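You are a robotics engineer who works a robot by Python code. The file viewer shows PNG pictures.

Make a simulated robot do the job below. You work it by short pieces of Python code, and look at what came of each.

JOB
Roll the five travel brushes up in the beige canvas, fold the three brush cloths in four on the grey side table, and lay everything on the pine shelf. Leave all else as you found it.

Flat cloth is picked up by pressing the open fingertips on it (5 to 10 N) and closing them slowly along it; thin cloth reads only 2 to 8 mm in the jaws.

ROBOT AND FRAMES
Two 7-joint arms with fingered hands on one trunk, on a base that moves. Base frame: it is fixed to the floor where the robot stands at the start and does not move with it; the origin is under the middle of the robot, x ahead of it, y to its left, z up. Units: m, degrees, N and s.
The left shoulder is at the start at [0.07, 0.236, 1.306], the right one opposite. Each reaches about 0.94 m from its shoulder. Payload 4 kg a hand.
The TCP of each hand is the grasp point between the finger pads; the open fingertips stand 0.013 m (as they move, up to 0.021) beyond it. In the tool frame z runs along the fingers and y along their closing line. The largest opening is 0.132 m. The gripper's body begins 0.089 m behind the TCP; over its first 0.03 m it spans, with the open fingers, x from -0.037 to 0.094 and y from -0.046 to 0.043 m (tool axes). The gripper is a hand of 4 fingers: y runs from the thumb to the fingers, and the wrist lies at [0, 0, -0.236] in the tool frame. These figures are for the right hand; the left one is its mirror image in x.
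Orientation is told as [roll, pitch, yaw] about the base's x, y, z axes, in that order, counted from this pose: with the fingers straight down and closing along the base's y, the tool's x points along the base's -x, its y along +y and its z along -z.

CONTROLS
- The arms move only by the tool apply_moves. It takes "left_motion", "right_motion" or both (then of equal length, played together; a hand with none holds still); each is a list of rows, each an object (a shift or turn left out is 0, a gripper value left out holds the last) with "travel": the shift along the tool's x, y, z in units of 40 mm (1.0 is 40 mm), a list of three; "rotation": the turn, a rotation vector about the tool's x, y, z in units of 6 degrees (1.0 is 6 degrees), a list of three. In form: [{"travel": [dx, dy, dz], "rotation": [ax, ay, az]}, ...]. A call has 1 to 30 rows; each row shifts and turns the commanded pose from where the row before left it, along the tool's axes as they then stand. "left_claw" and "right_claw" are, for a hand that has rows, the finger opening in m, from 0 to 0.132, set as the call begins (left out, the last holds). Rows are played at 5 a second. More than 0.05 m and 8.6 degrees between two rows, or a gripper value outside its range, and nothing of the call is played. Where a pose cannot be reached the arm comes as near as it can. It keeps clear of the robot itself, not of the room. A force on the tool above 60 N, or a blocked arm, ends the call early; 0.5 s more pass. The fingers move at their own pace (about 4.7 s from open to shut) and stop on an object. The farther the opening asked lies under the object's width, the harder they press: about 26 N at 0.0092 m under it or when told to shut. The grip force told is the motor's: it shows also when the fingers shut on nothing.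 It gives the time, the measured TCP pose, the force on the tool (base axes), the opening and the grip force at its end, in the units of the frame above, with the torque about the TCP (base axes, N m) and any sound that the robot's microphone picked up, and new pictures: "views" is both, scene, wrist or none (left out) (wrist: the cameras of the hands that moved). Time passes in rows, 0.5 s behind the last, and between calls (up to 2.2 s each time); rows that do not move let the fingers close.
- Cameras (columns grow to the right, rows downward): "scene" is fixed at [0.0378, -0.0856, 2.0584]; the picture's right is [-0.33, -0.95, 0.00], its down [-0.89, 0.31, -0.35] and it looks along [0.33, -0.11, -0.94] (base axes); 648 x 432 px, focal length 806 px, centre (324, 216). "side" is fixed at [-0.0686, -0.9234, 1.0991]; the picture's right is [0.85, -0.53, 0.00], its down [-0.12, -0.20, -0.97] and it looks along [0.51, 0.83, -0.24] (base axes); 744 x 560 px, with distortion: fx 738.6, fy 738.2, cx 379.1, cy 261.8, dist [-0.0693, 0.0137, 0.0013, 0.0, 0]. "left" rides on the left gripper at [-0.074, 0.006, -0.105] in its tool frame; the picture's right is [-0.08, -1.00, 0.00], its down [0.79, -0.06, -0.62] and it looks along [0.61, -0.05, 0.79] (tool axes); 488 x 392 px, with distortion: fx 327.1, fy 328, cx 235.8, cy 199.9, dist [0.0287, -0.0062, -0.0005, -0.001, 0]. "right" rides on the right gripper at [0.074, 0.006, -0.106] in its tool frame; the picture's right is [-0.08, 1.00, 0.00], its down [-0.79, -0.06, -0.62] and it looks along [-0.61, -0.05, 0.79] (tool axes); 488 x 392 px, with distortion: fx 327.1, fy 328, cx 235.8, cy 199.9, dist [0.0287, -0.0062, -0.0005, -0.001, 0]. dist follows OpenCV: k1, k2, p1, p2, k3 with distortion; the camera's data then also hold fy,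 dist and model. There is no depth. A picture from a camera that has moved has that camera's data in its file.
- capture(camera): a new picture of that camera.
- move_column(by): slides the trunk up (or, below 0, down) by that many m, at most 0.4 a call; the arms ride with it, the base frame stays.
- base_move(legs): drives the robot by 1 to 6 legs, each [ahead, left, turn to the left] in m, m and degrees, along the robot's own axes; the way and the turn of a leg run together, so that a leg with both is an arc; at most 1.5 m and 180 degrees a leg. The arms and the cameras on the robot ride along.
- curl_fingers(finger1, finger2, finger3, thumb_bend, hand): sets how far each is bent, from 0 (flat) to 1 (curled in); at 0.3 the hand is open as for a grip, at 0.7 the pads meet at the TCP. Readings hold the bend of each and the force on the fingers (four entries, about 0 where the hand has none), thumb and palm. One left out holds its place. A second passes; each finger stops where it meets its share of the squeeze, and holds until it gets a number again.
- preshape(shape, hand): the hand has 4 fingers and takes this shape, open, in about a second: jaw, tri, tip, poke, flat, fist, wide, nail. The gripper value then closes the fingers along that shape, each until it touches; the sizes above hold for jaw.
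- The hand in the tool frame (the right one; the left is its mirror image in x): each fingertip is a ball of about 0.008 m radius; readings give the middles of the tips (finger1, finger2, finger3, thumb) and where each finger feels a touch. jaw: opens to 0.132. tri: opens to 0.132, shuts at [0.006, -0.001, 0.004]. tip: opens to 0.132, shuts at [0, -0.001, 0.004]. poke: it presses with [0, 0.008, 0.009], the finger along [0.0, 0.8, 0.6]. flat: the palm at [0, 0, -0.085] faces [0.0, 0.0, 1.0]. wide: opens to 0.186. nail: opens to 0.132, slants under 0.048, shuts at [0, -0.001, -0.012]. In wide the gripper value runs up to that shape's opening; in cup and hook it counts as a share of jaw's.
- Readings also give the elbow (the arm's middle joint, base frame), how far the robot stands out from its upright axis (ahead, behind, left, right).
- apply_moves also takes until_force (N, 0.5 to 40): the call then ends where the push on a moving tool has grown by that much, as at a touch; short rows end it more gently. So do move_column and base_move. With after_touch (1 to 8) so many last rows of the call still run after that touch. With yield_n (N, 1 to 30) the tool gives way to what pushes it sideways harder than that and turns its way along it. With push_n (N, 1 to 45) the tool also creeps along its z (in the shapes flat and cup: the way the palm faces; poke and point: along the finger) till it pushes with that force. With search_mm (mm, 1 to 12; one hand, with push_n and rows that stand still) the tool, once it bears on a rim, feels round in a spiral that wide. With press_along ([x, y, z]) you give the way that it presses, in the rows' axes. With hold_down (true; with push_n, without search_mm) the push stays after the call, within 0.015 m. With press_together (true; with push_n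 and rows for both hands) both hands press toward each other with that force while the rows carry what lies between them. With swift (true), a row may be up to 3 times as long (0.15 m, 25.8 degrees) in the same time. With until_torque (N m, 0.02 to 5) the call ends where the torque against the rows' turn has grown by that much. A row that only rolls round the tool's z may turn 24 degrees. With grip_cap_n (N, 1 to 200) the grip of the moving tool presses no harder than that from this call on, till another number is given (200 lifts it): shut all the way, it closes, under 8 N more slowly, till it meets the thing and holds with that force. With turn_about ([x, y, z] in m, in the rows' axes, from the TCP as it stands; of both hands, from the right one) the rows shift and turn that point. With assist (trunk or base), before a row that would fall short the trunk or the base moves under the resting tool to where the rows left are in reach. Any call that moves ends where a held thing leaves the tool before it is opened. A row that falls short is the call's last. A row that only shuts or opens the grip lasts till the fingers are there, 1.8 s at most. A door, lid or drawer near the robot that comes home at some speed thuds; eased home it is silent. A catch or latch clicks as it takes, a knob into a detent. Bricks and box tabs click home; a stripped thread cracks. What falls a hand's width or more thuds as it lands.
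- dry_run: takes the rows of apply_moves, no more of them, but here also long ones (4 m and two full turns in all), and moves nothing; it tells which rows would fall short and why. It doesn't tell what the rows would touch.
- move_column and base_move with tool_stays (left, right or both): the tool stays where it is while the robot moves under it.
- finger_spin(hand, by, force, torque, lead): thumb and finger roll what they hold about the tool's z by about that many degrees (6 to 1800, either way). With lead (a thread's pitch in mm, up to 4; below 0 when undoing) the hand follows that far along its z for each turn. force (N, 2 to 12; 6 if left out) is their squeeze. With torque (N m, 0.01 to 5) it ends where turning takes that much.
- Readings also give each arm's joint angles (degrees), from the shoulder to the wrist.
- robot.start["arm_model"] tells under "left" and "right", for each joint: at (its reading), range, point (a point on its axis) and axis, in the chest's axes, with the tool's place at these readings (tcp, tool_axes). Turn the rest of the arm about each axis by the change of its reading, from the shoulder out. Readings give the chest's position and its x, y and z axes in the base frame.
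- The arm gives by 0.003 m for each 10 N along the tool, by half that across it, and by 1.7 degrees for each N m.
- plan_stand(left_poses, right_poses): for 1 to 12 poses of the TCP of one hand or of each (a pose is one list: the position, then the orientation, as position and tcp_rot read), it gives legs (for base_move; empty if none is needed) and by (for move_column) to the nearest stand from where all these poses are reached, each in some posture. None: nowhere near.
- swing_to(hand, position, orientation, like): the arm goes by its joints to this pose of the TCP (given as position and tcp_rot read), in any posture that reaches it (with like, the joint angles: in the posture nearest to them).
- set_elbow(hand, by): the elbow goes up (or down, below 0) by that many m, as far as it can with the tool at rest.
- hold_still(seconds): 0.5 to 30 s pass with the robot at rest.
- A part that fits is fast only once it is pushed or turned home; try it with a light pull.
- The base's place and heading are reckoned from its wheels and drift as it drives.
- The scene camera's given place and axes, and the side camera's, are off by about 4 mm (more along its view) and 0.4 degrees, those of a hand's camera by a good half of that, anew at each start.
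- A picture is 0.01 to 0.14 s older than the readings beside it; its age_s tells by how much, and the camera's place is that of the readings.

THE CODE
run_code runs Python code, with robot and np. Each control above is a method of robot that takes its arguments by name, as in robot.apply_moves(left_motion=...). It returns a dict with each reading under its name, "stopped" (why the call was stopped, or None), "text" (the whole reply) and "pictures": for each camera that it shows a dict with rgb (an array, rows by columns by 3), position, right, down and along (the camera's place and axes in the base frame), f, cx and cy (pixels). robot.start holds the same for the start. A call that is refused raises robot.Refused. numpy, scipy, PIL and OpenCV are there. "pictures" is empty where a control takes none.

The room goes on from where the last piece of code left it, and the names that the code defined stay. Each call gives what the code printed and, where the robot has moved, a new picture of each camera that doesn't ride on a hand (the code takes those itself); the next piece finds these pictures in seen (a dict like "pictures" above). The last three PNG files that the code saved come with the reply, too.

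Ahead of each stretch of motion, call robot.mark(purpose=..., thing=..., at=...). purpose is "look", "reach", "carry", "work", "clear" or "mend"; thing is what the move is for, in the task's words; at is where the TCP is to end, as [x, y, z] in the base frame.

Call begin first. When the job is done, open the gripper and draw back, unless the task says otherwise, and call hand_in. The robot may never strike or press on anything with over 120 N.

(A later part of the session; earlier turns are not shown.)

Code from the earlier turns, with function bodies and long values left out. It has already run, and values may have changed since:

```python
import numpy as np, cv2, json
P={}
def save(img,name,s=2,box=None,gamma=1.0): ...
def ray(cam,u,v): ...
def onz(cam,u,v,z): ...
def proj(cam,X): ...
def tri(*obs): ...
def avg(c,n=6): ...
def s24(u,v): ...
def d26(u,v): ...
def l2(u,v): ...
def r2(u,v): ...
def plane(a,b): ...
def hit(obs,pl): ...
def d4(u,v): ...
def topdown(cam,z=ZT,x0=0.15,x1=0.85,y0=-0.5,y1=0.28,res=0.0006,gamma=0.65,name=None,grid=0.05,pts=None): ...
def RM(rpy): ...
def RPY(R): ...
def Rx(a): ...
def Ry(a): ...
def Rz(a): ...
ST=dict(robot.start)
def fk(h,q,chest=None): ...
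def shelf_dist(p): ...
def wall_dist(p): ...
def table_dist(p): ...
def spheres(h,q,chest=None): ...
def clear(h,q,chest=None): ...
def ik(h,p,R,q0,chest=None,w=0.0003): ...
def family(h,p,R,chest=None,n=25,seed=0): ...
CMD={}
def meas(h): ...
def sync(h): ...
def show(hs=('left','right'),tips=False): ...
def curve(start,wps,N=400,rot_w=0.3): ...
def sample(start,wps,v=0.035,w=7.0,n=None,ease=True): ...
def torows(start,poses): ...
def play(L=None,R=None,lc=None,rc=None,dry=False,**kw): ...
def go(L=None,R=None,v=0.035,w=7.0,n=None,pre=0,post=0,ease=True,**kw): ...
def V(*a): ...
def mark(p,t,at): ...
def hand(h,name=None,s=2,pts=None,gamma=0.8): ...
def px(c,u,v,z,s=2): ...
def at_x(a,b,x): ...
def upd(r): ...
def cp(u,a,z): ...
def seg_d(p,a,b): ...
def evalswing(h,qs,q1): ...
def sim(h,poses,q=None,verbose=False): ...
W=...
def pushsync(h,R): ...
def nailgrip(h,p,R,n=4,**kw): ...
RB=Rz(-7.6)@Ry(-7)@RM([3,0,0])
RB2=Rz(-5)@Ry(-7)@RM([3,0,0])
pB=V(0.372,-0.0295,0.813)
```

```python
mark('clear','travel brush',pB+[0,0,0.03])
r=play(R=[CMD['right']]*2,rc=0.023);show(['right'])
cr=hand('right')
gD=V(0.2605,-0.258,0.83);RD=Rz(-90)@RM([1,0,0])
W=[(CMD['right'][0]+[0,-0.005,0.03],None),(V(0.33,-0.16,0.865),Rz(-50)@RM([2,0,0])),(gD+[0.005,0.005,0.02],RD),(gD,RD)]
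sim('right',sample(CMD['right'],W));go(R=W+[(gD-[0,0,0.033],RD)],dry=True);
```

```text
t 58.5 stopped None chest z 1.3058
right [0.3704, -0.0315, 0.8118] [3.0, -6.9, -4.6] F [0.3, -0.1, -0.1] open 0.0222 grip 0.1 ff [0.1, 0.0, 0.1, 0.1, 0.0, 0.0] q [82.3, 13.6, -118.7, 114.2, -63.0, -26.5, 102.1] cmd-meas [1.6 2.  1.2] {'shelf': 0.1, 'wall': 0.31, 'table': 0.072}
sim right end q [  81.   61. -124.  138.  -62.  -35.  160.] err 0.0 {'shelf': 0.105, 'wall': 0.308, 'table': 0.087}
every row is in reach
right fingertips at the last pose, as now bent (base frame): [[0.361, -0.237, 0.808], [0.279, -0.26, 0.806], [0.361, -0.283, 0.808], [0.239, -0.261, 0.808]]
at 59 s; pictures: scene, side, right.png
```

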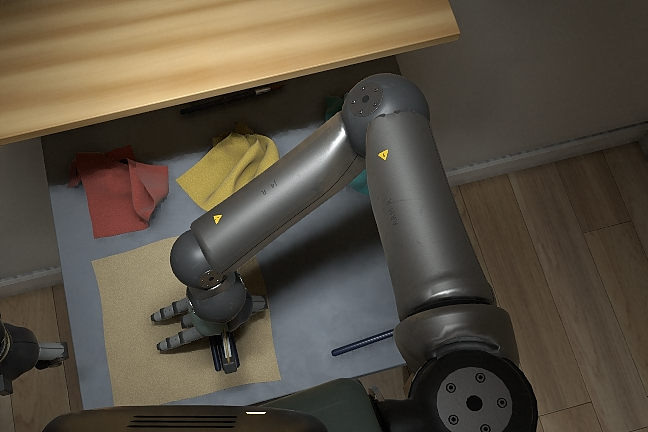

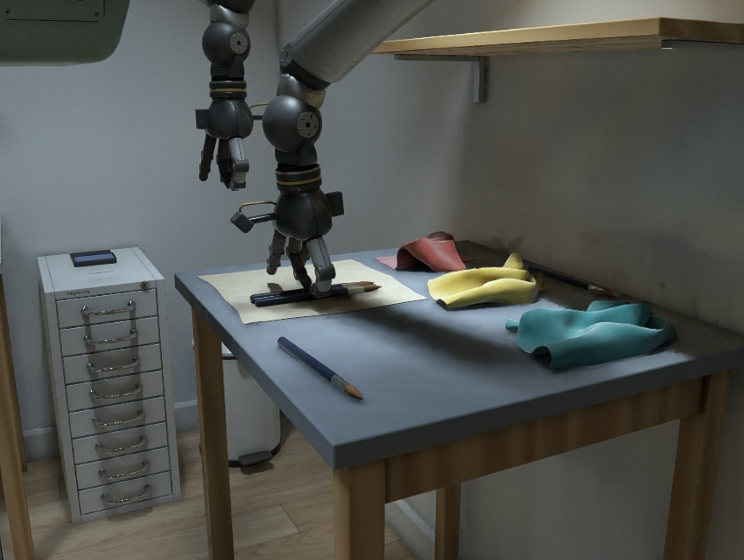

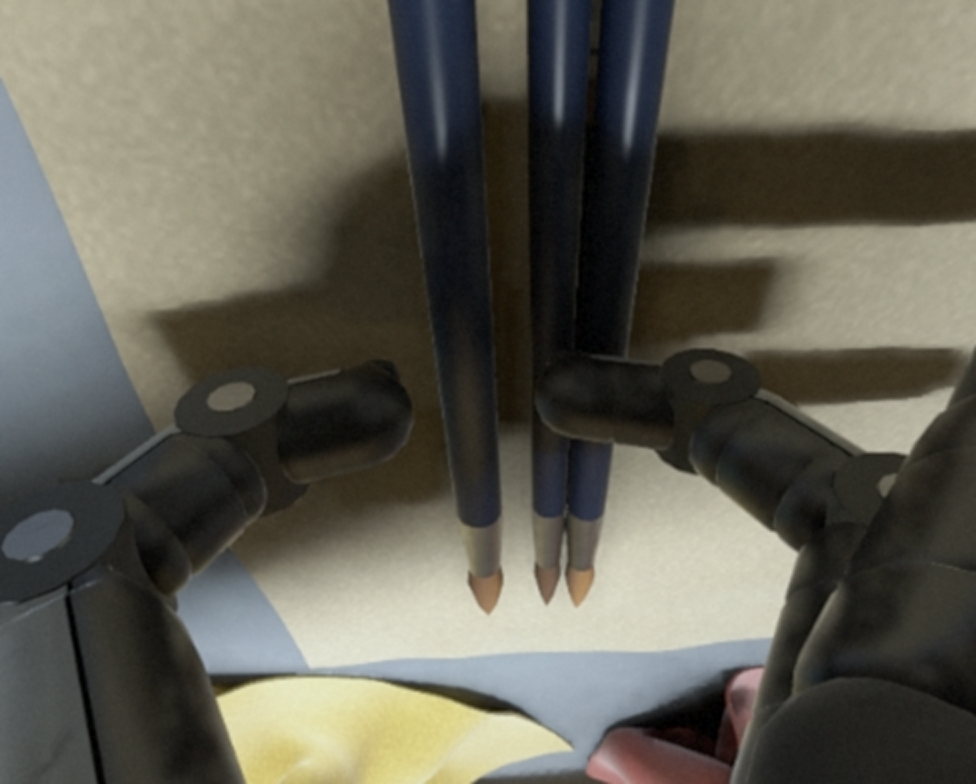

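```python
CMD['right']=(meas('right')[0],CMD['right'][1])
mark('reach','travel brush',[0.26,-0.258,0.8])
r=go(R=W,v=0.03);show(['right'])
cr=hand('right',pts=[[0.2598,-0.1722,0.808],[0.2592,-0.3627,0.808],[0.2595,-0.258,0.808]])
```

```text
t 62.9 stopped None chest z 1.3049
right [0.2628, -0.2581, 0.8292] [1.1, 0.1, -89.6] F [0.1, -0.1, -0.1] open 0.0222 grip 0.1 ff [0.1, 0.0, 0.1, 0.0, 0.0, 0.0] q [77.4, 61.1, -120.0, 138.5, -64.2, -35.1, 160.7] cmd-meas [-2.3  0.1  0.8] {'shelf': 0.205, 'wall': 0.437, 'table': 0.09}
at 63 s; pictures: scene, side, right.png
```

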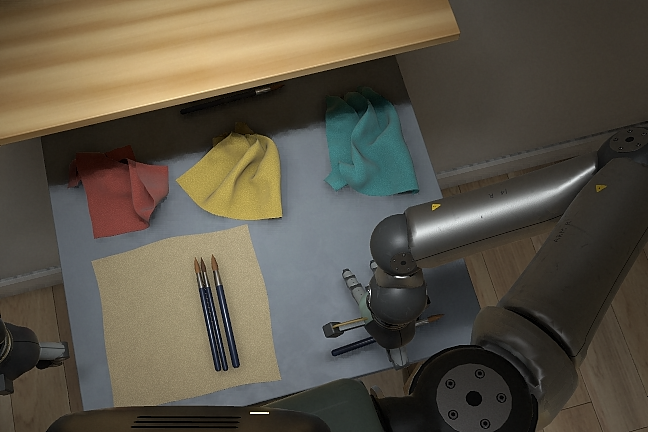

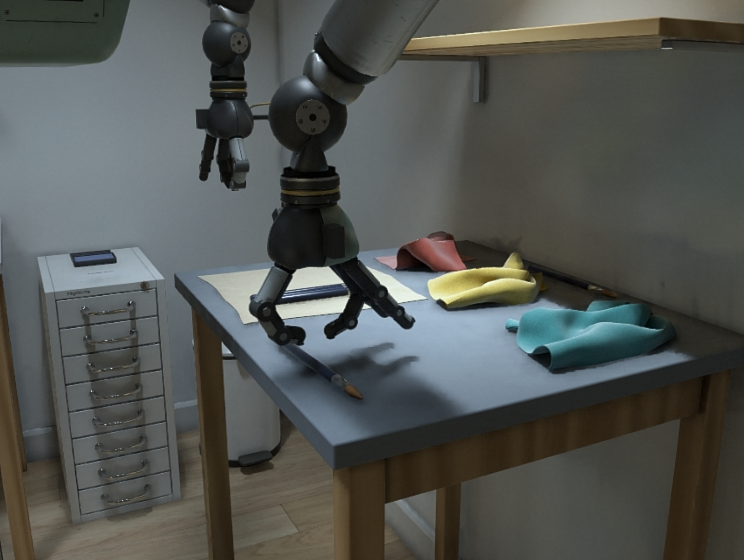

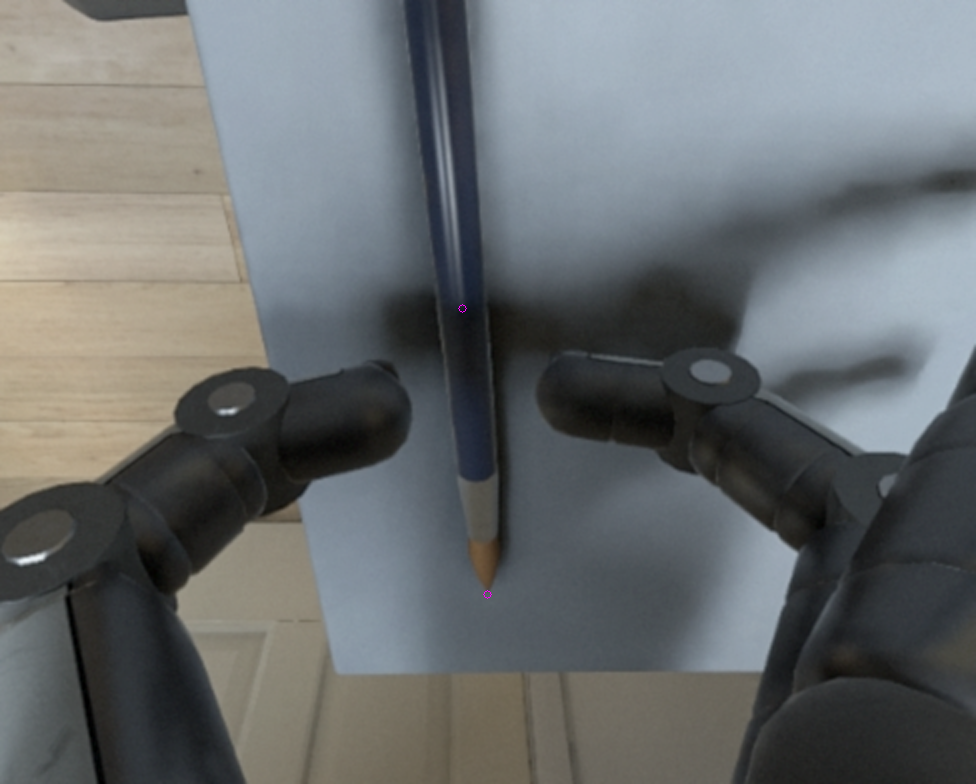

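```python
CMD['right']=(meas('right')[0],CMD['right'][1])
nailgrip('right',V(0.2612,-0.258,0.7985),RD)
pD=V(0.376,-0.0235,0.8175);RD2=Rz(-5)@RM([1,0,0])
mark('carry','travel brush',pD)
r=go(R=[(CMD['right'][0]+[0,0,0.032],None)],n=5);show(['right'])
if not r['stopped']:
    r=go(R=[(V(0.32,-0.17,0.85),Rz(-45)@RM([1,0,0])),(pD+[0,-0.025,0.02],RD2),(pD,RD2)],v=0.027);show(['right'])
cr=hand('right')
```

```text
t 64.1 stopped None chest z 1.3049
right [0.2608, -0.2579, 0.7989] [1.1, 0.0, -89.6] F [-0.4, 0.0, -0.2] open 0.0222 grip 0.1 ff [0.0, 0.1, 0.0, 0.0, 0.1, 0.0] q [72.6, 60.1, -120.6, 134.0, -58.8, -38.0, 155.3] cmd-meas [ 0.4 -0.1 -0.4] {'shelf': 0.209, 'wall': 0.437, 'table': 0.06}
t 65.3 stopped None chest z 1.305
right [0.2605, -0.2579, 0.7975] [1.1, 0.1, -89.6] F [-0.3, 0.7, 3.7] open 0.0231 grip 0.1 ff [0.1, 0.8, 0.0, 0.0, 2.9, 0.0] q [72.4, 60.2, -120.6, 133.8, -58.5, -38.0, 154.8] cmd-meas [0. 0. 0.] {'shelf': 0.21, 'wall': 0.437, 'table': 0.059}
[None, [-0.0001, 0.0151, -0.0028], None, [-0.0001, -0.0203, -0.0036]]
t 67.3 stopped None chest z 1.305
right [0.2626, -0.2572, 0.7988] [2.0, 0.0, -89.7] F [2.5, -0.5, 4.9] open 0.0054 grip 5.3 ff [2.0, 3.5, 2.7, 0.1, 3.4, 0.1] q [72.4, 60.2, -120.6, 134.3, -58.3, -39.1, 155.0] cmd-meas [0. 0. 0.] {'shelf': 0.211, 'wall': 0.439, 'table': 0.06}
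   tips [[0.0228, 0.0954, -0.0057], [-0.0005, 0.009, -0.0106], [-0.0231, 0.0943, -0.0055], [0.0003, -0.0137, -0.0132]] bend [0.08, 0.74, 0.08, 0.89]
[[0.0232, 0.095, 0.0013], [0.0, 0.0034, -0.0089], [-0.0237, 0.0945, 0.0006], [0.0005, -0.0076, -0.0089]]
t 68.6 stopped None chest z 1.3049
right [0.2605, -0.2581, 0.8287] [0.9, -0.1, -89.7] F [0.0, 0.1, -0.3] open 0.0033 grip 4.7 ff [0.1, 4.2, 0.0, 0.0, 4.3, 0.0] q [76.3, 61.1, -118.8, 138.6, -65.0, -35.2, 161.0] cmd-meas [2.1 0.9 2.1] {'shelf': 0.206, 'wall': 0.438, 'table': 0.09}
t 72.7 stopped None chest z 1.3051
right [0.3733, -0.0246, 0.8158] [1.0, 0.2, -4.9] F [-0.1, 0.1, 0.2] open 0.0033 grip 4.7 ff [0.0, 4.3, 0.0, 0.0, 4.3, 0.0] q [79.7, 14.1, -112.2, 108.4, -68.2, -17.3, 97.6] cmd-meas [2.7 1.1 1.7] {'shelf': 0.096, 'wall': 0.312, 'table': 0.077}
at 73 s; pictures: scene, side, right.png
```

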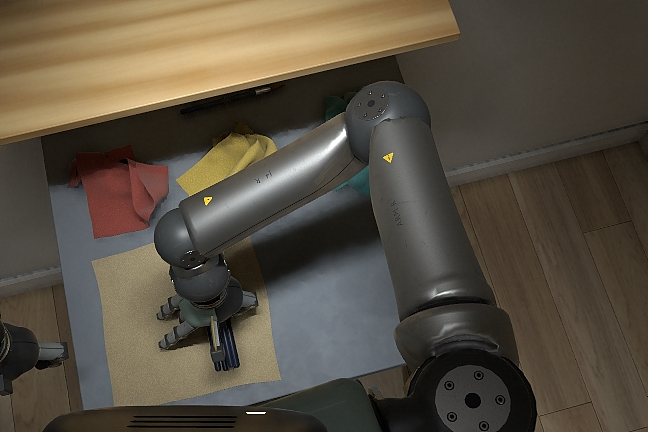

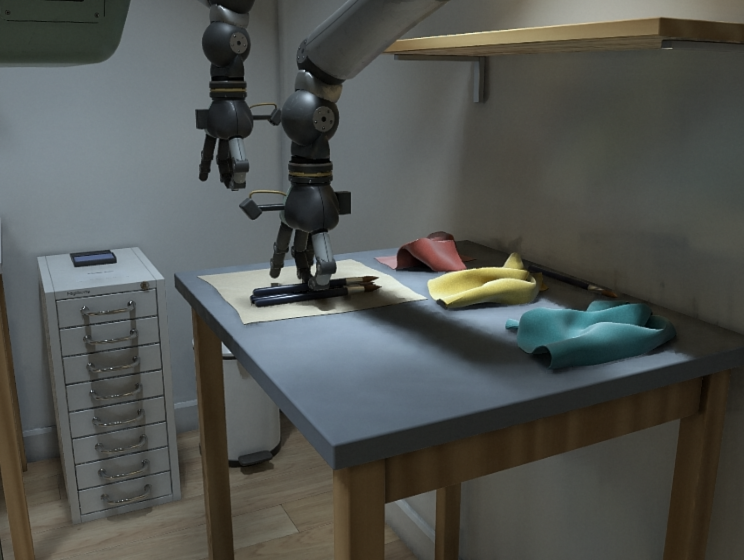

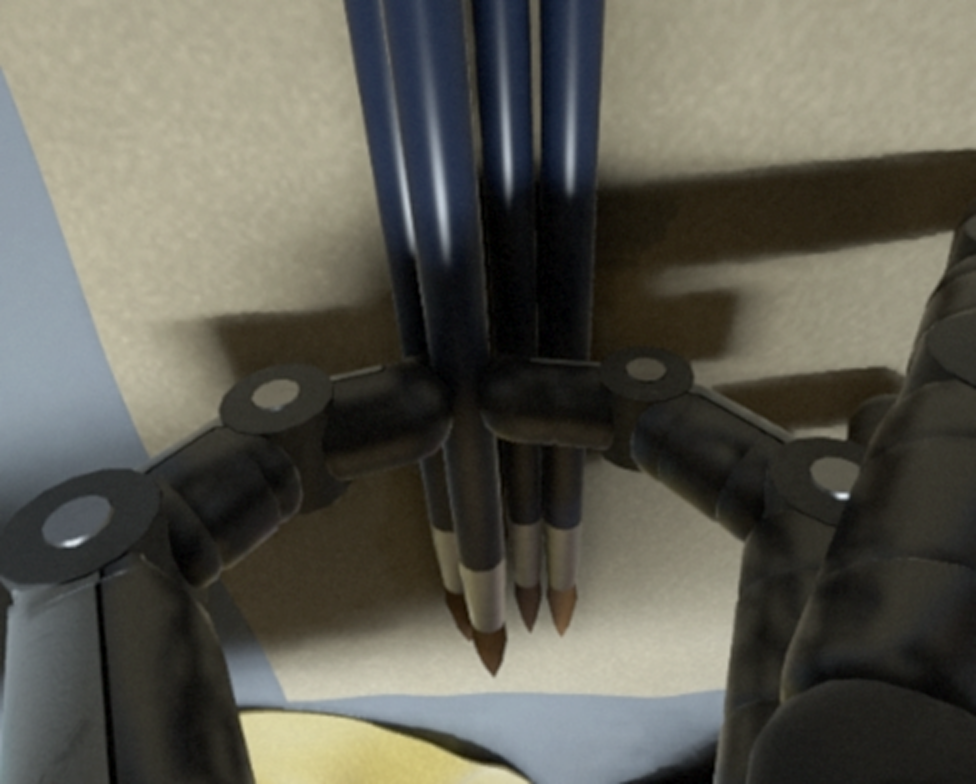

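```python
mark('clear','travel brush',pD+[0,0,0.03])
r=play(R=[CMD['right']]*2,rc=0.023);show(['right']);CMD['right']=(meas('right')[0],CMD['right'][1])
cr=hand('right')
def toolcam(h):
    c=dict(P[h]);p,R=np.array(robot.start[h+'_position']),RM(robot.start[h+'_tcp_rot'])
    c['position']=R.T@(c['position']-p)
    for k in ['right','down','along']: c[k]=R.T@c[k]
    return c
TC={h:toolcam(h) for h in ['left','right']}
def tpx(h,u,v,x):
    o,d=ray(TC[h],(u+.5)/2-.5,(v+.5)/2-.5);return (o+d*(x-o[0])/d[0]).round(4)
print('jaw .132 thumb',[tpx('right',*p,0.011) for p in [(63,399),(47,531)]])
print('jaw .03 thumb',[tpx('right',*p,0.011) for p in [(280,383),(100,511),(20,545)]], 'finger',[tpx('right',*p,0.033) for p in [(706,225),(884,329)]])
print('jaw shut thumb',[tpx('right',*p,0.011) for p in [(360,377),(180,490),(104,520)]])
print('nail .022 thumb',[tpx('right',*p,0.011) for p in [(231,395),(40,535)]],'finger',[tpx('right',*p,0.01) for p in [(706,374),(900,490)]])
print('nail shut thumb',[tpx('right',*p,0.011) for p in [(280,394),(80,520),(0,550)]])
save(avg('side')['rgb'],'sidez.png',4,box=(360,0,744,400),gamma=0.55)
```

```text
t 74.4 stopped None chest z 1.3051
right [0.3733, -0.0245, 0.8159] [1.0, 0.2, -4.9] F [0.0, 0.2, 0.0] open 0.0228 grip 0.0 ff [0.0, 0.0, 0.0, 0.0, 0.1, 0.1] q [79.7, 14.1, -112.2, 108.4, -68.2, -17.3, 97.6] cmd-meas [2.7 1.  1.6] {'shelf': 0.096, 'wall': 0.312, 'table': 0.077}
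jaw .132 thumb [array([ 0.011 , -0.0694, -0.0168]), array([ 0.011 , -0.0564, -0.0468])]
jaw .03 thumb [array([ 0.011 , -0.0321, -0.016 ]), array([ 0.011 , -0.0507, -0.0437]), array([ 0.011 , -0.0589, -0.049 ])] finger [array([ 0.033 ,  0.0371, -0.0138]), array([ 0.033,  0.048, -0.044])]
jaw shut thumb [array([ 0.011 , -0.0184, -0.0157]), array([ 0.011 , -0.0406, -0.0405]), array([ 0.011 , -0.0493, -0.0454])]
nail .022 thumb [array([ 0.011 , -0.0398, -0.0186]), array([ 0.011 , -0.057 , -0.0474])] finger [array([ 0.01  ,  0.0388, -0.0196]), array([ 0.01  ,  0.0555, -0.0466])]
nail shut thumb [array([ 0.011 , -0.0314, -0.0191]), array([ 0.011 , -0.0527, -0.0451]), array([ 0.011 , -0.0611, -0.0496])]
at 74 s; pictures: scene, side, right.png, sidez.png
```

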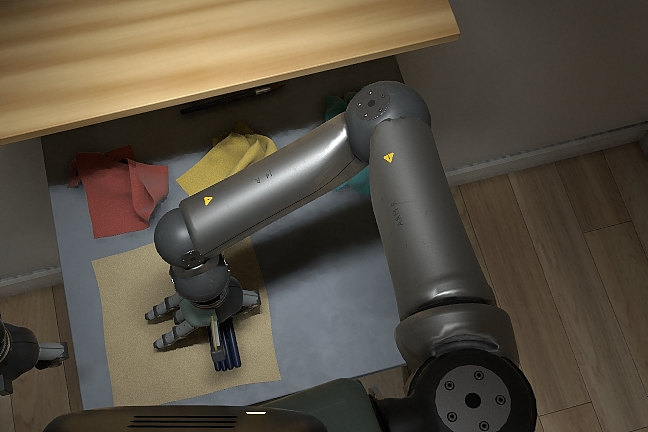

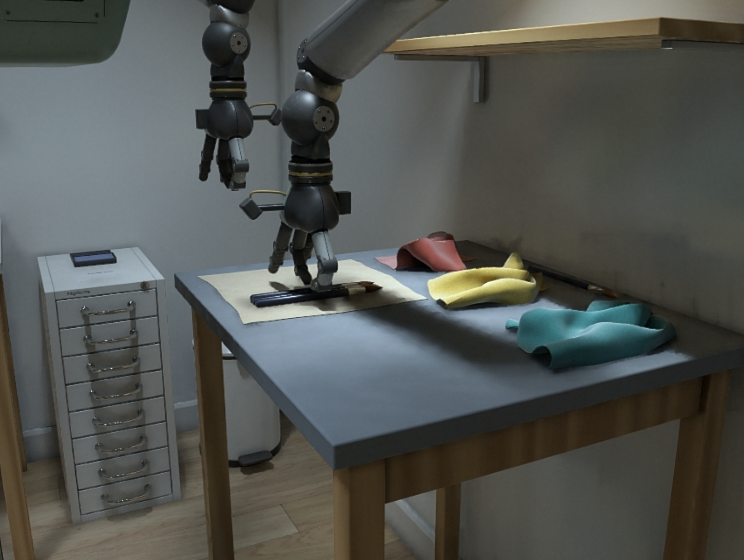

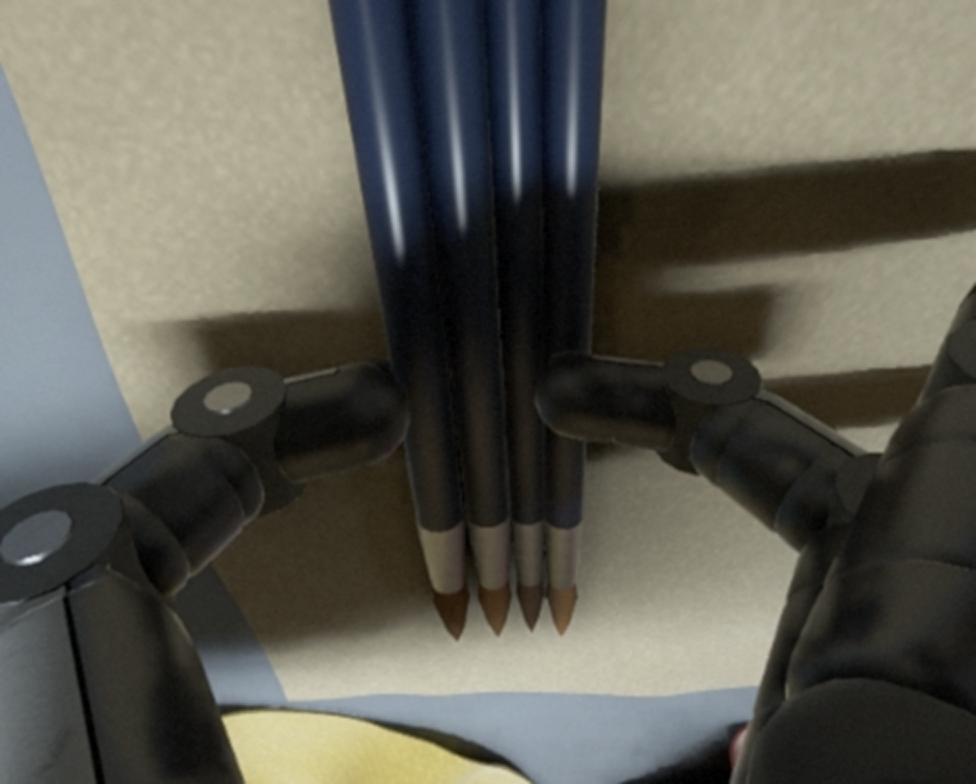

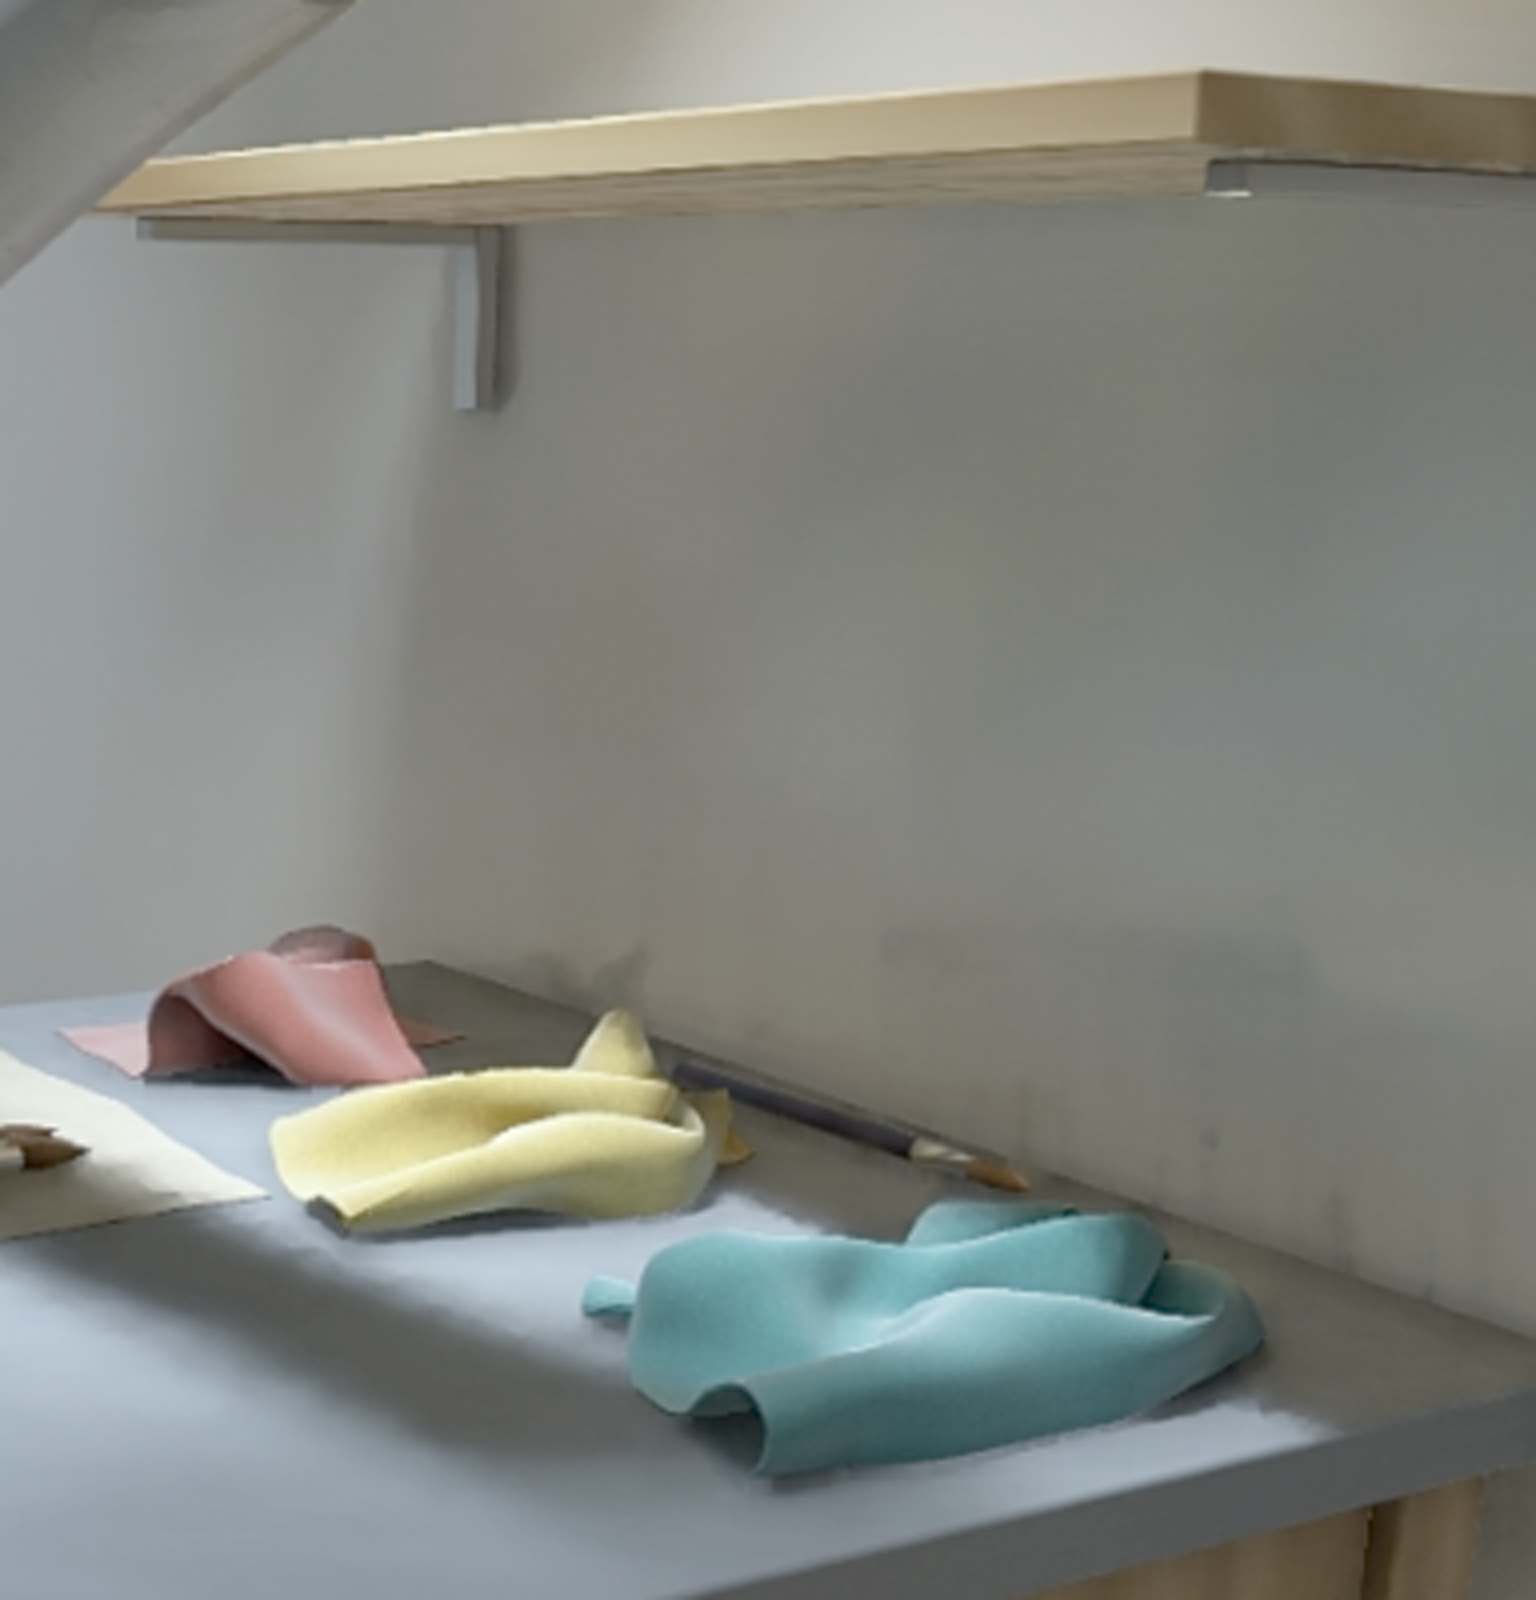

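```python
base=np.array(ST['chest position'])
for dz in [-0.1,-0.2,-0.3]:
  for side in [0,10]:
    ch=base+[0,0,dz]
    R=Rx(side)@RM([0,0,88])
    print('dz',dz,'side',side,R[:,2].round(2));family('right',[0.705,-0.155,0.82],R,ch,n=16)
```

```text
dz -0.1 side 0 [ 0.  0. -1.]
   [  52.   -5.  -14.   50.   34. -103.  161.] elbow [ 0.36 -0.19  1.02] {'shelf': 0.045, 'wall': 0.036, 'table': 0.08}
   [  54.   -6.  -15.   45.   45. -103.  151.] elbow [ 0.37 -0.19  1.03] {'shelf': 0.045, 'wall': 0.036, 'table': 0.08}
   [  58.   -4.    8.   38.  -58. -100. -121.] elbow [ 0.38 -0.21  1.05] {'shelf': 0.045, 'wall': 0.036, 'table': 0.08}
   [ 78. -13.  26.   4.  73. -61. 119.] elbow [ 0.41 -0.16  1.16] {'shelf': -0.028, 'wall': 0.036, 'table': 0.08}
   [ 87.  -9. 128.  17.  73.  35.  78.] elbow [ 0.42 -0.2   1.17] {'shelf': -0.05, 'wall': 0.036, 'table': 0.08}
   [  88.   -3. -128.   22.  -72.   34.  -57.] elbow [ 0.42 -0.19  1.18] {'shelf': -0.043, 'wall': 0.036, 'table': 0.08}
   [  94.    1. -139.   37.  -59.   40.  -41.] elbow [ 0.42 -0.21  1.21] {'shelf': -0.049, 'wall': 0.036, 'table': 0.08}
   [ 96. -14. 145.  41.  53.  42.  54.] elbow [ 0.41 -0.16  1.22] {'shelf': -0.049, 'wall': 0.036, 'table': 0.08}
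dz -0.1 side 10 [ 0.    0.17 -0.98]
   [  50.   -7.   -1.   52.   30. -103.  159.] elbow [ 0.36 -0.19  1.01] {'shelf': 0.048, 'wall': 0.035, 'table': 0.078}
   [  52.   -7.   -3.   49.   40. -103.  150.] elbow [ 0.36 -0.19  1.02] {'shelf': 0.048, 'wall': 0.035, 'table': 0.078}
   [  57.   -4.   20.   38.  -61. -100. -125.] elbow [ 0.38 -0.22  1.04] {'shelf': 0.048, 'wall': 0.035, 'table': 0.078}
   [ 80.  -9.  43.   4.  75. -55. 109.] elbow [ 0.42 -0.2   1.17] {'shelf': -0.041, 'wall': 0.035, 'table': 0.078}
   [  86.    4. -112.   23.  -74.   28.  -65.] elbow [ 0.42 -0.23  1.17] {'shelf': -0.052, 'wall': 0.035, 'table': 0.078}
   [  92.    8. -125.   38.  -61.   36.  -50.] elbow [ 0.42 -0.26  1.2 ] {'shelf': -0.049, 'wall': 0.035, 'table': 0.078}
   [ 94.  -9. 145.  37.  62.  36.  56.] elbow [ 0.42 -0.2   1.21] {'shelf': -0.047, 'wall': 0.035, 'table': 0.078}
dz -0.2 side 0 [ 0.  0. -1.]
   [  99.   -0. -124.   28.  -81.   34.  -59.] elbow [ 0.42 -0.2   1.14] {'shelf': -0.035, 'wall': 0.036, 'table': 0.08}
   [107. -15. 145.  46.  62.  46.  58.] elbow [ 0.4  -0.16  1.18] {'shelf': -0.038, 'wall': 0.036, 'table': 0.08}
dz -0.2 side 10 [ 0.    0.17 -0.98]
   [  96.    8. -109.   30.  -82.   28.  -64.] elbow [ 0.42 -0.25  1.13] {'shelf': -0.036, 'wall': 0.035, 'table': 0.078}
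   [105. -10. 145.  43.  69.  39.  59.] elbow [ 0.41 -0.19  1.17] {'shelf': -0.041, 'wall': 0.035, 'table': 0.078}
dz -0.3 side 0 [ 0.  0. -1.]
   [ 112.   -3. -144.   35.  -76.   57.  -53.] elbow [ 0.4  -0.19  1.11] {'shelf': -0.006, 'wall': 0.036, 'table': 0.08}
dz -0.3 side 10 [ 0.    0.17 -0.98]
   [ 110.    4. -130.   34.  -79.   51.  -59.] elbow [ 0.41 -0.23  1.1 ] {'shelf': -0.011, 'wall': 0.035, 'table': 0.078}
at 74 s; pictures: none, as the robot has not moved
```

```python
RE=RM([0,0,88])
for dz in [0,-0.05,-0.08]:
    ch=base+[0,0,dz]
    for g in [(50,-3,-5,35,-20,-90,-155),(55,-3,0,35,-45,-90,-130)]:
        for z in [0.84,0.798]:
            q,e=ik('right',V(0.703,-0.205,z),RE,g,ch);print(dz,z,q.round(0),round(e,3),clear('right',q,ch))
S=avg('scene',4);topdown(S,z=0.807,name='top.png',x0=0.45,x1=0.8,y0=-0.45,y1=0.05,res=0.0004,gamma=0.5);
```

```text
0 0.84 [  48.   -0.    1.   44.  -23.  -92. -156.] 0.0 {'shelf': 0.017, 'wall': 0.035, 'table': 0.1}
0 0.798 [  49.    1.   -2.   34.  -20.  -84. -157.] 0.0 {'shelf': 0.034, 'wall': 0.035, 'table': 0.058}
0 0.84 [  54.    3.   -1.   34.  -46.  -86. -134.] 0.0 {'shelf': 0.001, 'wall': 0.035, 'table': 0.1}
0 0.798 [  54.    3.   -7.   26.  -36.  -78. -141.] 0.0 {'shelf': 0.019, 'wall': 0.035, 'table': 0.058}
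-0.05 0.84 [  48.   -2.    4.   52.  -23. -100. -157.] 0.0 {'shelf': 0.025, 'wall': 0.035, 'table': 0.1}
-0.05 0.798 [  48.   -0.    2.   45.  -23.  -93. -156.] 0.0 {'shelf': 0.062, 'wall': 0.035, 'table': 0.058}
-0.05 0.84 [  54.    0.    8.   41.  -52.  -97. -131.] 0.0 {'shelf': 0.025, 'wall': 0.035, 'table': 0.1}
-0.05 0.798 [  54.    3.    0.   35.  -47.  -88. -133.] 0.0 {'shelf': 0.047, 'wall': 0.035, 'table': 0.058}
-0.08 0.84 [  49.   -3.    5.   55.  -23. -105. -158.] 0.0 {'shelf': 0.025, 'wall': 0.035, 'table': 0.1}
-0.08 0.798 [  48.   -1.    4.   50.  -23.  -98. -156.] 0.0 {'shelf': 0.067, 'wall': 0.035, 'table': 0.058}
-0.08 0.84 [  54.   -2.   13.   45.  -53. -104. -132.] 0.0 {'shelf': 0.025, 'wall': 0.035, 'table': 0.1}
-0.08 0.798 [  54.    1.    5.   39.  -51.  -95. -131.] 0.0 {'shelf': 0.063, 'wall': 0.035, 'table': 0.058}
at 74 s; pictures: top.png
```

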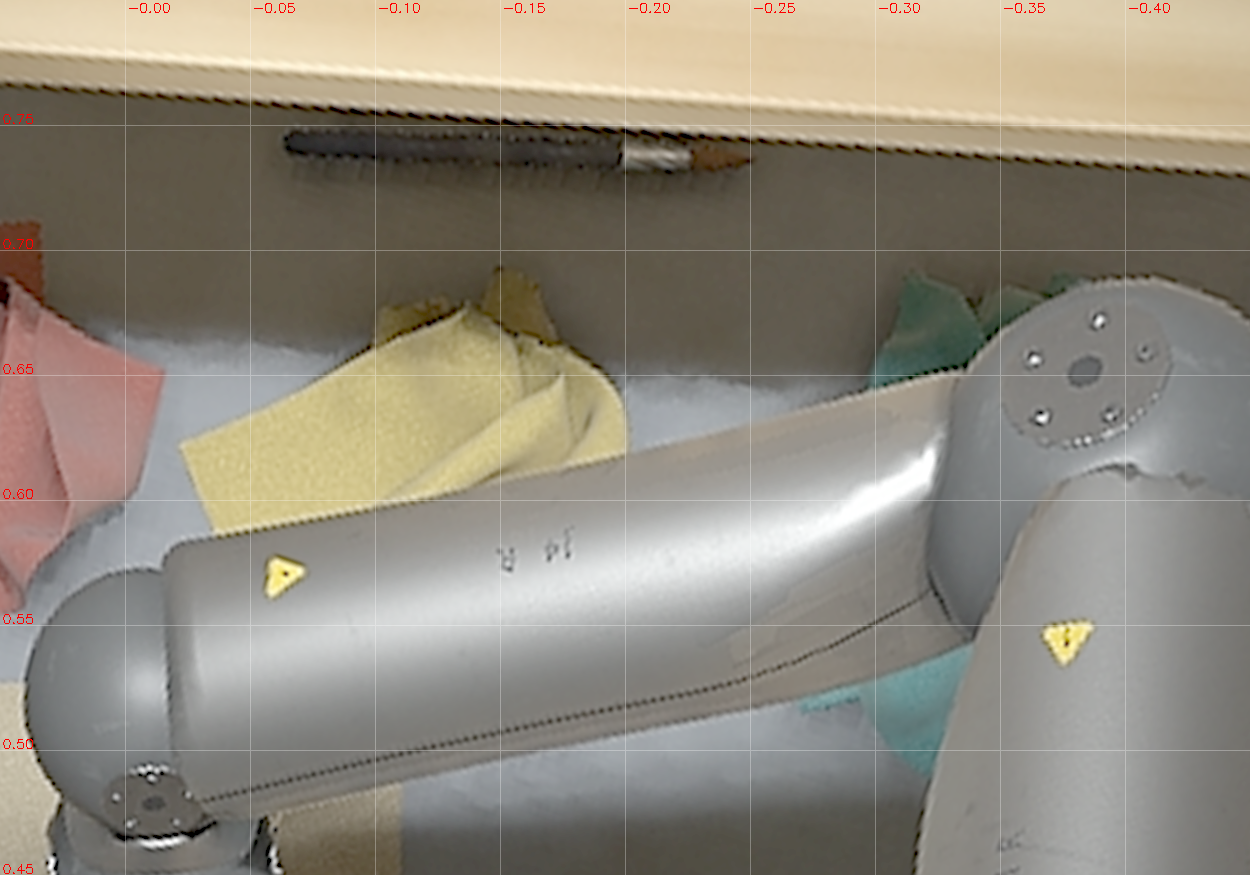

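```python
ch=base+[0,0,-0.0]
qs,e=ik('right',CMD['right'][0]+[0,-0.03,0.08],CMD['right'][1],ST['right_joint angles']);print(qs.round(0))
def evalswing2(h,qs,q1,v=False):
    a=fk(h,qs)[0];b=fk(h,q1)[0];dev=0;low=9;sh=9;lowx=9
    for t in np.linspace(0,1,21):
        q=qs+(q1-qs)*t;p,R,pts=fk(h,q);dev=max(dev,seg_d(p,a,b));low=min(low,p[2]);c=clear(h,q);sh=min(sh,c['shelf'])
        lx=min((p+R@x)[2] for x in [V(0,-0.06,.013),V(0.03,0.11,0),V(-0.03,0.11,0)]);lowx=min(lowx,lx)
        if v and round(t*20)%2==0: print('   ',p.round(2),RPY(R).round(0),round(lx,3),c,pts[3].round(2))
    return dict(dev=round(float(dev),3),sink=round(float(min(a[2],b[2])-low),3),shelf=sh,low=round(float(lowx),3))
for tp,tilt in [(V(0.58,-0.24,0.92),40),(V(0.60,-0.24,0.90),30),(V(0.55,-0.24,0.92),45)]:
    Rs=Ry(-tilt)@RE
    print(tp,tilt);fam=family('right',tp,Rs,ch,n=20)
    for q1 in fam:
        if q1[6]<0 and fk('right',q1)[2][3][2]<1.12: print('  ->',q1.round(0),evalswing2('right',qs,q1))
```

```text
[  88.   21. -107.  120.  -74.  -10.  102.]
[ 0.58 -0.24  0.92] 40
   [   0.    1.    5.  119.  -23.  -78. -158.] elbow [ 0.1  -0.24  0.96] {'shelf': 0.077, 'wall': 0.225, 'table': 0.132}
   [  2.  -8.  -1. 118.  33. -78. 146.] elbow [ 0.11 -0.18  0.96] {'shelf': 0.077, 'wall': 0.225, 'table': 0.134}
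   [   3.    8.    6.  117.  -47.  -76. -132.] elbow [ 0.12 -0.28  0.96] {'shelf': 0.077, 'wall': 0.225, 'table': 0.127}
   [  3. -10.  -1. 118.  42. -77. 135.] elbow [ 0.12 -0.17  0.97] {'shelf': 0.077, 'wall': 0.225, 'table': 0.133}
   [   6.   16.    1.  116.  -60.  -73. -111.] elbow [ 0.14 -0.33  0.98] {'shelf': 0.077, 'wall': 0.225, 'table': 0.13}
   [  7. -19.   4. 116.  59. -74. 111.] elbow [ 0.14 -0.12  0.98] {'shelf': 0.077, 'wall': 0.225, 'table': 0.138}
   [ 18.  40. -22. 116. -63. -63. -79.] elbow [ 0.18 -0.45  1.05] {'shelf': 0.077, 'wall': 0.225, 'table': 0.154}
   [ 31.  51. -43. 116. -57. -57. -66.] elbow [ 0.21 -0.49  1.12] {'shelf': 0.077, 'wall': 0.225, 'table': 0.154}
   [ 48.  57. -65. 117. -52. -53. -58.] elbow [ 0.24 -0.51  1.17] {'shelf': 0.077, 'wall': 0.225, 'table': 0.154}
   [ 60.  58. -80. 117. -48. -50. -53.] elbow [ 0.25 -0.51  1.21] {'shelf': 0.077, 'wall': 0.225, 'table': 0.154}
   [ 100.   49. -131.  118.  -33.  -44.  -35.] elbow [ 0.31 -0.48  1.33] {'shelf': 0.077, 'wall': 0.225, 'table': 0.154}
  -> [   0.    1.    5.  119.  -23.  -78. -158.] {'dev': 0.388, 'sink': 0.0, 'shelf': -0.03, 'low': 0.849}
  -> [   3.    8.    6.  117.  -47.  -76. -132.] {'dev': 0.328, 'sink': 0.0, 'shelf': -0.005, 'low': 0.849}
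  -> [   6.   16.    1.  116.  -60.  -73. -111.] {'dev': 0.271, 'sink': 0.0, 'shelf': 0.021, 'low': 0.849}
  -> [ 18.  40. -22. 116. -63. -63. -79.] {'dev': 0.156, 'sink': 0.0, 'shelf': 0.07, 'low': 0.849}
  -> [ 31.  51. -43. 116. -57. -57. -66.] {'dev': 0.109, 'sink': 0.0, 'shelf': 0.076, 'low': 0.848}
[ 0.6  -0.24  0.9 ] 30
   [   9.   -2.    6.  109.  -19.  -88. -165.] elbow [ 0.15 -0.23  0.97] {'shelf': 0.035, 'wall': 0.19, 'table': 0.117}
   [ 11.   1.  -8. 107.  45. -88. 145.] elbow [ 0.17 -0.24  0.97] {'shelf': 0.035, 'wall': 0.19, 'table': 0.116}
   [  14.   -3.   15.  105.  -63.  -88. -130.] elbow [ 0.18 -0.22  0.98] {'shelf': 0.035, 'wall': 0.19, 'table': 0.117}
   [ 14.   2. -12. 105.  66. -88. 128.] elbow [ 0.19 -0.24  0.98] {'shelf': 0.035, 'wall': 0.19, 'table': 0.118}
   [  18.   -3.   17.  102.  -82.  -89. -113.] elbow [ 0.2  -0.23  0.98] {'shelf': 0.035, 'wall': 0.19, 'table': 0.122}
   [ 37.  42. -39. 103. -76. -52. -61.] elbow [ 0.25 -0.45  1.1 ] {'shelf': 0.017, 'wall': 0.19, 'table': 0.145}
   [ 43.  46. -50. 104. -72. -48. -57.] elbow [ 0.26 -0.47  1.13] {'shelf': 0.018, 'wall': 0.19, 'table': 0.145}
   [ 67.  52. -83. 106. -60. -39. -47.] elbow [ 0.29 -0.48  1.22] {'shelf': 0.022, 'wall': 0.19, 'table': 0.145}
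   [ 102.   42. -132.  108.  -39.  -28.  -30.] elbow [ 0.34 -0.45  1.34] {'shelf': 0.026, 'wall': 0.19, 'table': 0.145}
  -> [   9.   -2.    6.  109.  -19.  -88. -165.] {'dev': 0.416, 'sink': 0.0, 'shelf': -0.048, 'low': 0.845}
  -> [  14.   -3.   15.  105.  -63.  -88. -130.] {'dev': 0.373, 'sink': 0.0, 'shelf': -0.048, 'low': 0.845}
  -> [  18.   -3.   17.  102.  -82.  -89. -113.] {'dev': 0.349, 'sink': 0.0, 'shelf': -0.048, 'low': 0.845}
  -> [ 37.  42. -39. 103. -76. -52. -61.] {'dev': 0.115, 'sink': 0.0, 'shelf': 0.017, 'low': 0.845}
[ 0.55 -0.24  0.92] 45
   [ -8. -10.   5. 125.   5. -71. 167.] elbow [ 0.05 -0.18  0.96] {'shelf': 0.113, 'wall': 0.262, 'table': 0.148}
   [  -8.   13.   -0.  125.  -23.  -70. -146.] elbow [ 0.06 -0.31  0.97] {'shelf': 0.113, 'wall': 0.262, 'table': 0.148}
   [ -6. -20.   8. 125.  18. -70. 144.] elbow [ 0.07 -0.12  0.98] {'shelf': 0.113, 'wall': 0.262, 'table': 0.148}
   [  -5.   24.   -5.  124.  -31.  -68. -126.] elbow [ 0.07 -0.37  0.99] {'shelf': 0.113, 'wall': 0.262, 'table': 0.148}
   [   2.   39.  -16.  124.  -36.  -65. -104.] elbow [ 0.11 -0.45  1.03] {'shelf': 0.113, 'wall': 0.262, 'table': 0.148}
   [ 12.  51. -31. 124. -37. -62. -88.] elbow [ 0.14 -0.49  1.09] {'shelf': 0.113, 'wall': 0.262, 'table': 0.148}
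   [ 21.  57. -43. 124. -36. -61. -81.] elbow [ 0.17 -0.51  1.12] {'shelf': 0.113, 'wall': 0.262, 'table': 0.148}
   [ 39.  62. -64. 124. -33. -59. -71.] elbow [ 0.2  -0.53  1.17] {'shelf': 0.113, 'wall': 0.262, 'table': 0.148}
   [  76.   62. -108.  125.  -28.  -56.  -55.] elbow [ 0.25 -0.52  1.25] {'shelf': 0.113, 'wall': 0.262, 'table': 0.148}
   [ 103.   49. -142.  125.  -20.  -53.  -39.] elbow [ 0.31 -0.48  1.34] {'shelf': 0.113, 'wall': 0.262, 'table': 0.148}
  -> [  -8.   13.   -0.  125.  -23.  -70. -146.] {'dev': 0.328, 'sink': 0.0, 'shelf': 0.029, 'low': 0.842}
  -> [  -5.   24.   -5.  124.  -31.  -68. -126.] {'dev': 0.264, 'sink': 0.0, 'shelf': 0.058, 'low': 0.842}
  -> [   2.   39.  -16.  124.  -36.  -65. -104.] {'dev': 0.188, 'sink': 0.0, 'shelf': 0.094, 'low': 0.842}
  -> [ 12.  51. -31. 124. -37. -62. -88.] {'dev': 0.138, 'sink': 0.0, 'shelf': 0.107, 'low': 0.841}
at 74 s; pictures: none, as the robot has not moved
```

```python
stg=V(0.575,-0.24,0.96);Rs=Ry(-40)@RE
W=[(CMD['right'][0]+[0,-0.005,0.035],None),(V(0.45,-0.13,0.92),Ry(-15)@RM([0,0,35])),(stg,Rs)]
sim('right',sample(CMD['right'],W));r=go(R=W,dry=True)
if 'every row' in r['text']:
    mark('reach','travel brush under the shelf',[0.702,-0.215,0.817])
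    r=go(R=W,rc=0.09);show(['right'],tips=True);print(ST['right_elbow'])
```

```text
sim right end q [ 103.   52. -126.  122.  -43.  -42.  -31.] err 0.0 {'shelf': 0.054, 'wall': 0.23, 'table': 0.091}
every row is in reach
right fingertips at the last pose, as now bent (base frame): [[0.495, -0.259, 0.902], [0.554, -0.239, 0.956], [0.49, -0.213, 0.904], [0.584, -0.24, 0.983]]
t 78.8 stopped None chest z 1.3056
right [0.5754, -0.2394, 0.9598] [-39.9, -1.3, 88.6] F [0.0, -0.2, -0.2] open 0.09 grip 0.0 ff [0.0, 0.1, 0.0, 0.0, 0.1, 0.1] q [101.0, 52.8, -123.2, 122.8, -45.2, -42.9, -30.8] cmd-meas [-0.4 -0.6  0.2] {'shelf': 0.055, 'wall': 0.234, 'table': 0.196}
   tips [[0.0225, 0.102, -0.0117], [-0.0001, 0.0529, 0.006], [-0.0223, 0.1025, -0.0118], [0.0001, -0.0542, 0.0034]] bend [0.02, 0.43, 0.01, 0.43]
[0.2999, -0.4961, 1.3329]
at 79 s; pictures: scene, side
```

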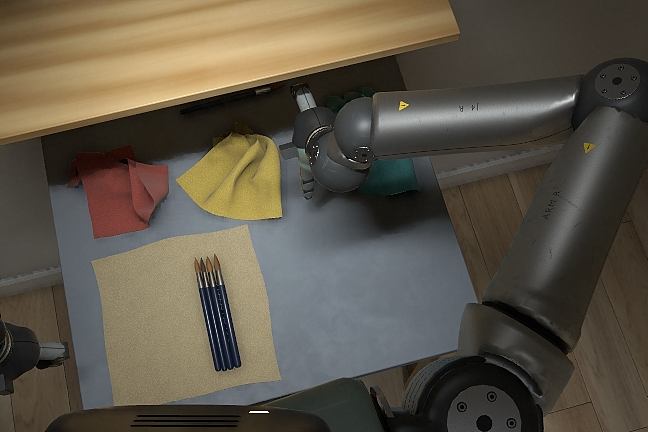

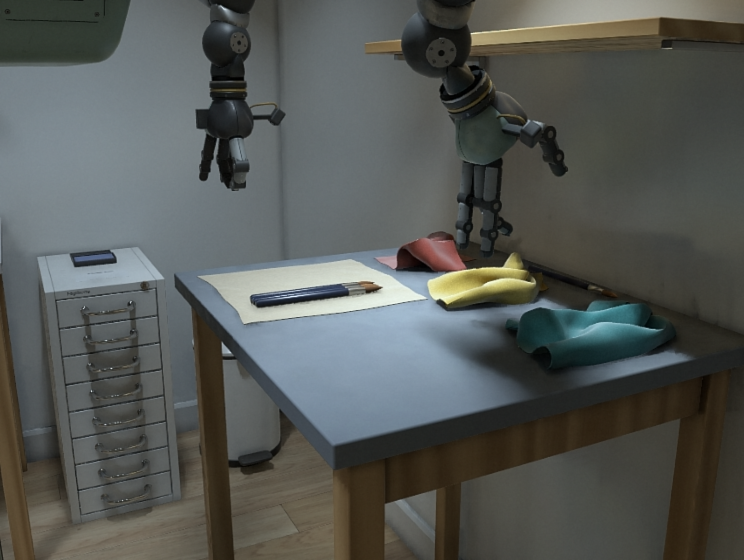

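```python
fam=family('right',CMD['right'][0],CMD['right'][1],n=40)
```

```text
[  2.   1.  -4. 123.  21. -85. 165.] elbow [ 0.12 -0.24  0.96] {'shelf': 0.054, 'wall': 0.23, 'table': 0.127}
   [   2.   -3.    6.  123.  -16.  -85. -169.] elbow [ 0.12 -0.22  0.96] {'shelf': 0.054, 'wall': 0.23, 'table': 0.129}
   [  4.   2.  -7. 123.  33. -86. 157.] elbow [ 0.12 -0.24  0.96] {'shelf': 0.054, 'wall': 0.23, 'table': 0.125}
   [  6.   4. -12. 122.  49. -86. 145.] elbow [ 0.14 -0.25  0.96] {'shelf': 0.054, 'wall': 0.23, 'table': 0.121}
   [  9.   7. -16. 120.  68. -87. 132.] elbow [ 0.15 -0.27  0.97] {'shelf': 0.054, 'wall': 0.23, 'table': 0.118}
   [   9.   -9.   20.  121.  -65.  -87. -135.] elbow [ 0.15 -0.19  0.97] {'shelf': 0.054, 'wall': 0.23, 'table': 0.121}
   [ 12.   9. -20. 119.  82. -88. 122.] elbow [ 0.17 -0.28  0.98] {'shelf': 0.054, 'wall': 0.23, 'table': 0.119}
   [  13.  -11.   24.  119.  -82.  -88. -123.] elbow [ 0.18 -0.18  0.98] {'shelf': 0.054, 'wall': 0.23, 'table': 0.122}
   [ 30.  45. -30. 119. -79. -59. -56.] elbow [ 0.22 -0.47  1.1 ] {'shelf': 0.054, 'wall': 0.23, 'table': 0.194}
   [ 40.  52. -45. 120. -72. -55. -51.] elbow [ 0.24 -0.49  1.14] {'shelf': 0.054, 'wall': 0.23, 'table': 0.194}
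   [ 61.  58. -73. 121. -62. -49. -44.] elbow [ 0.26 -0.51  1.21] {'shelf': 0.054, 'wall': 0.23, 'table': 0.194}
   [ 101.   53. -123.  122.  -44.  -43.  -32.] elbow [ 0.3  -0.49  1.33] {'shelf': 0.054, 'wall': 0.23, 'table': 0.194}
   [-59. 145.  26. 123. -27. -38. -19.] elbow [ 0.34 -0.42  1.43] {'shelf': 0.054, 'wall': 0.23, 'table': 0.194}
at 79 s; pictures: none, as the robot has not moved
```

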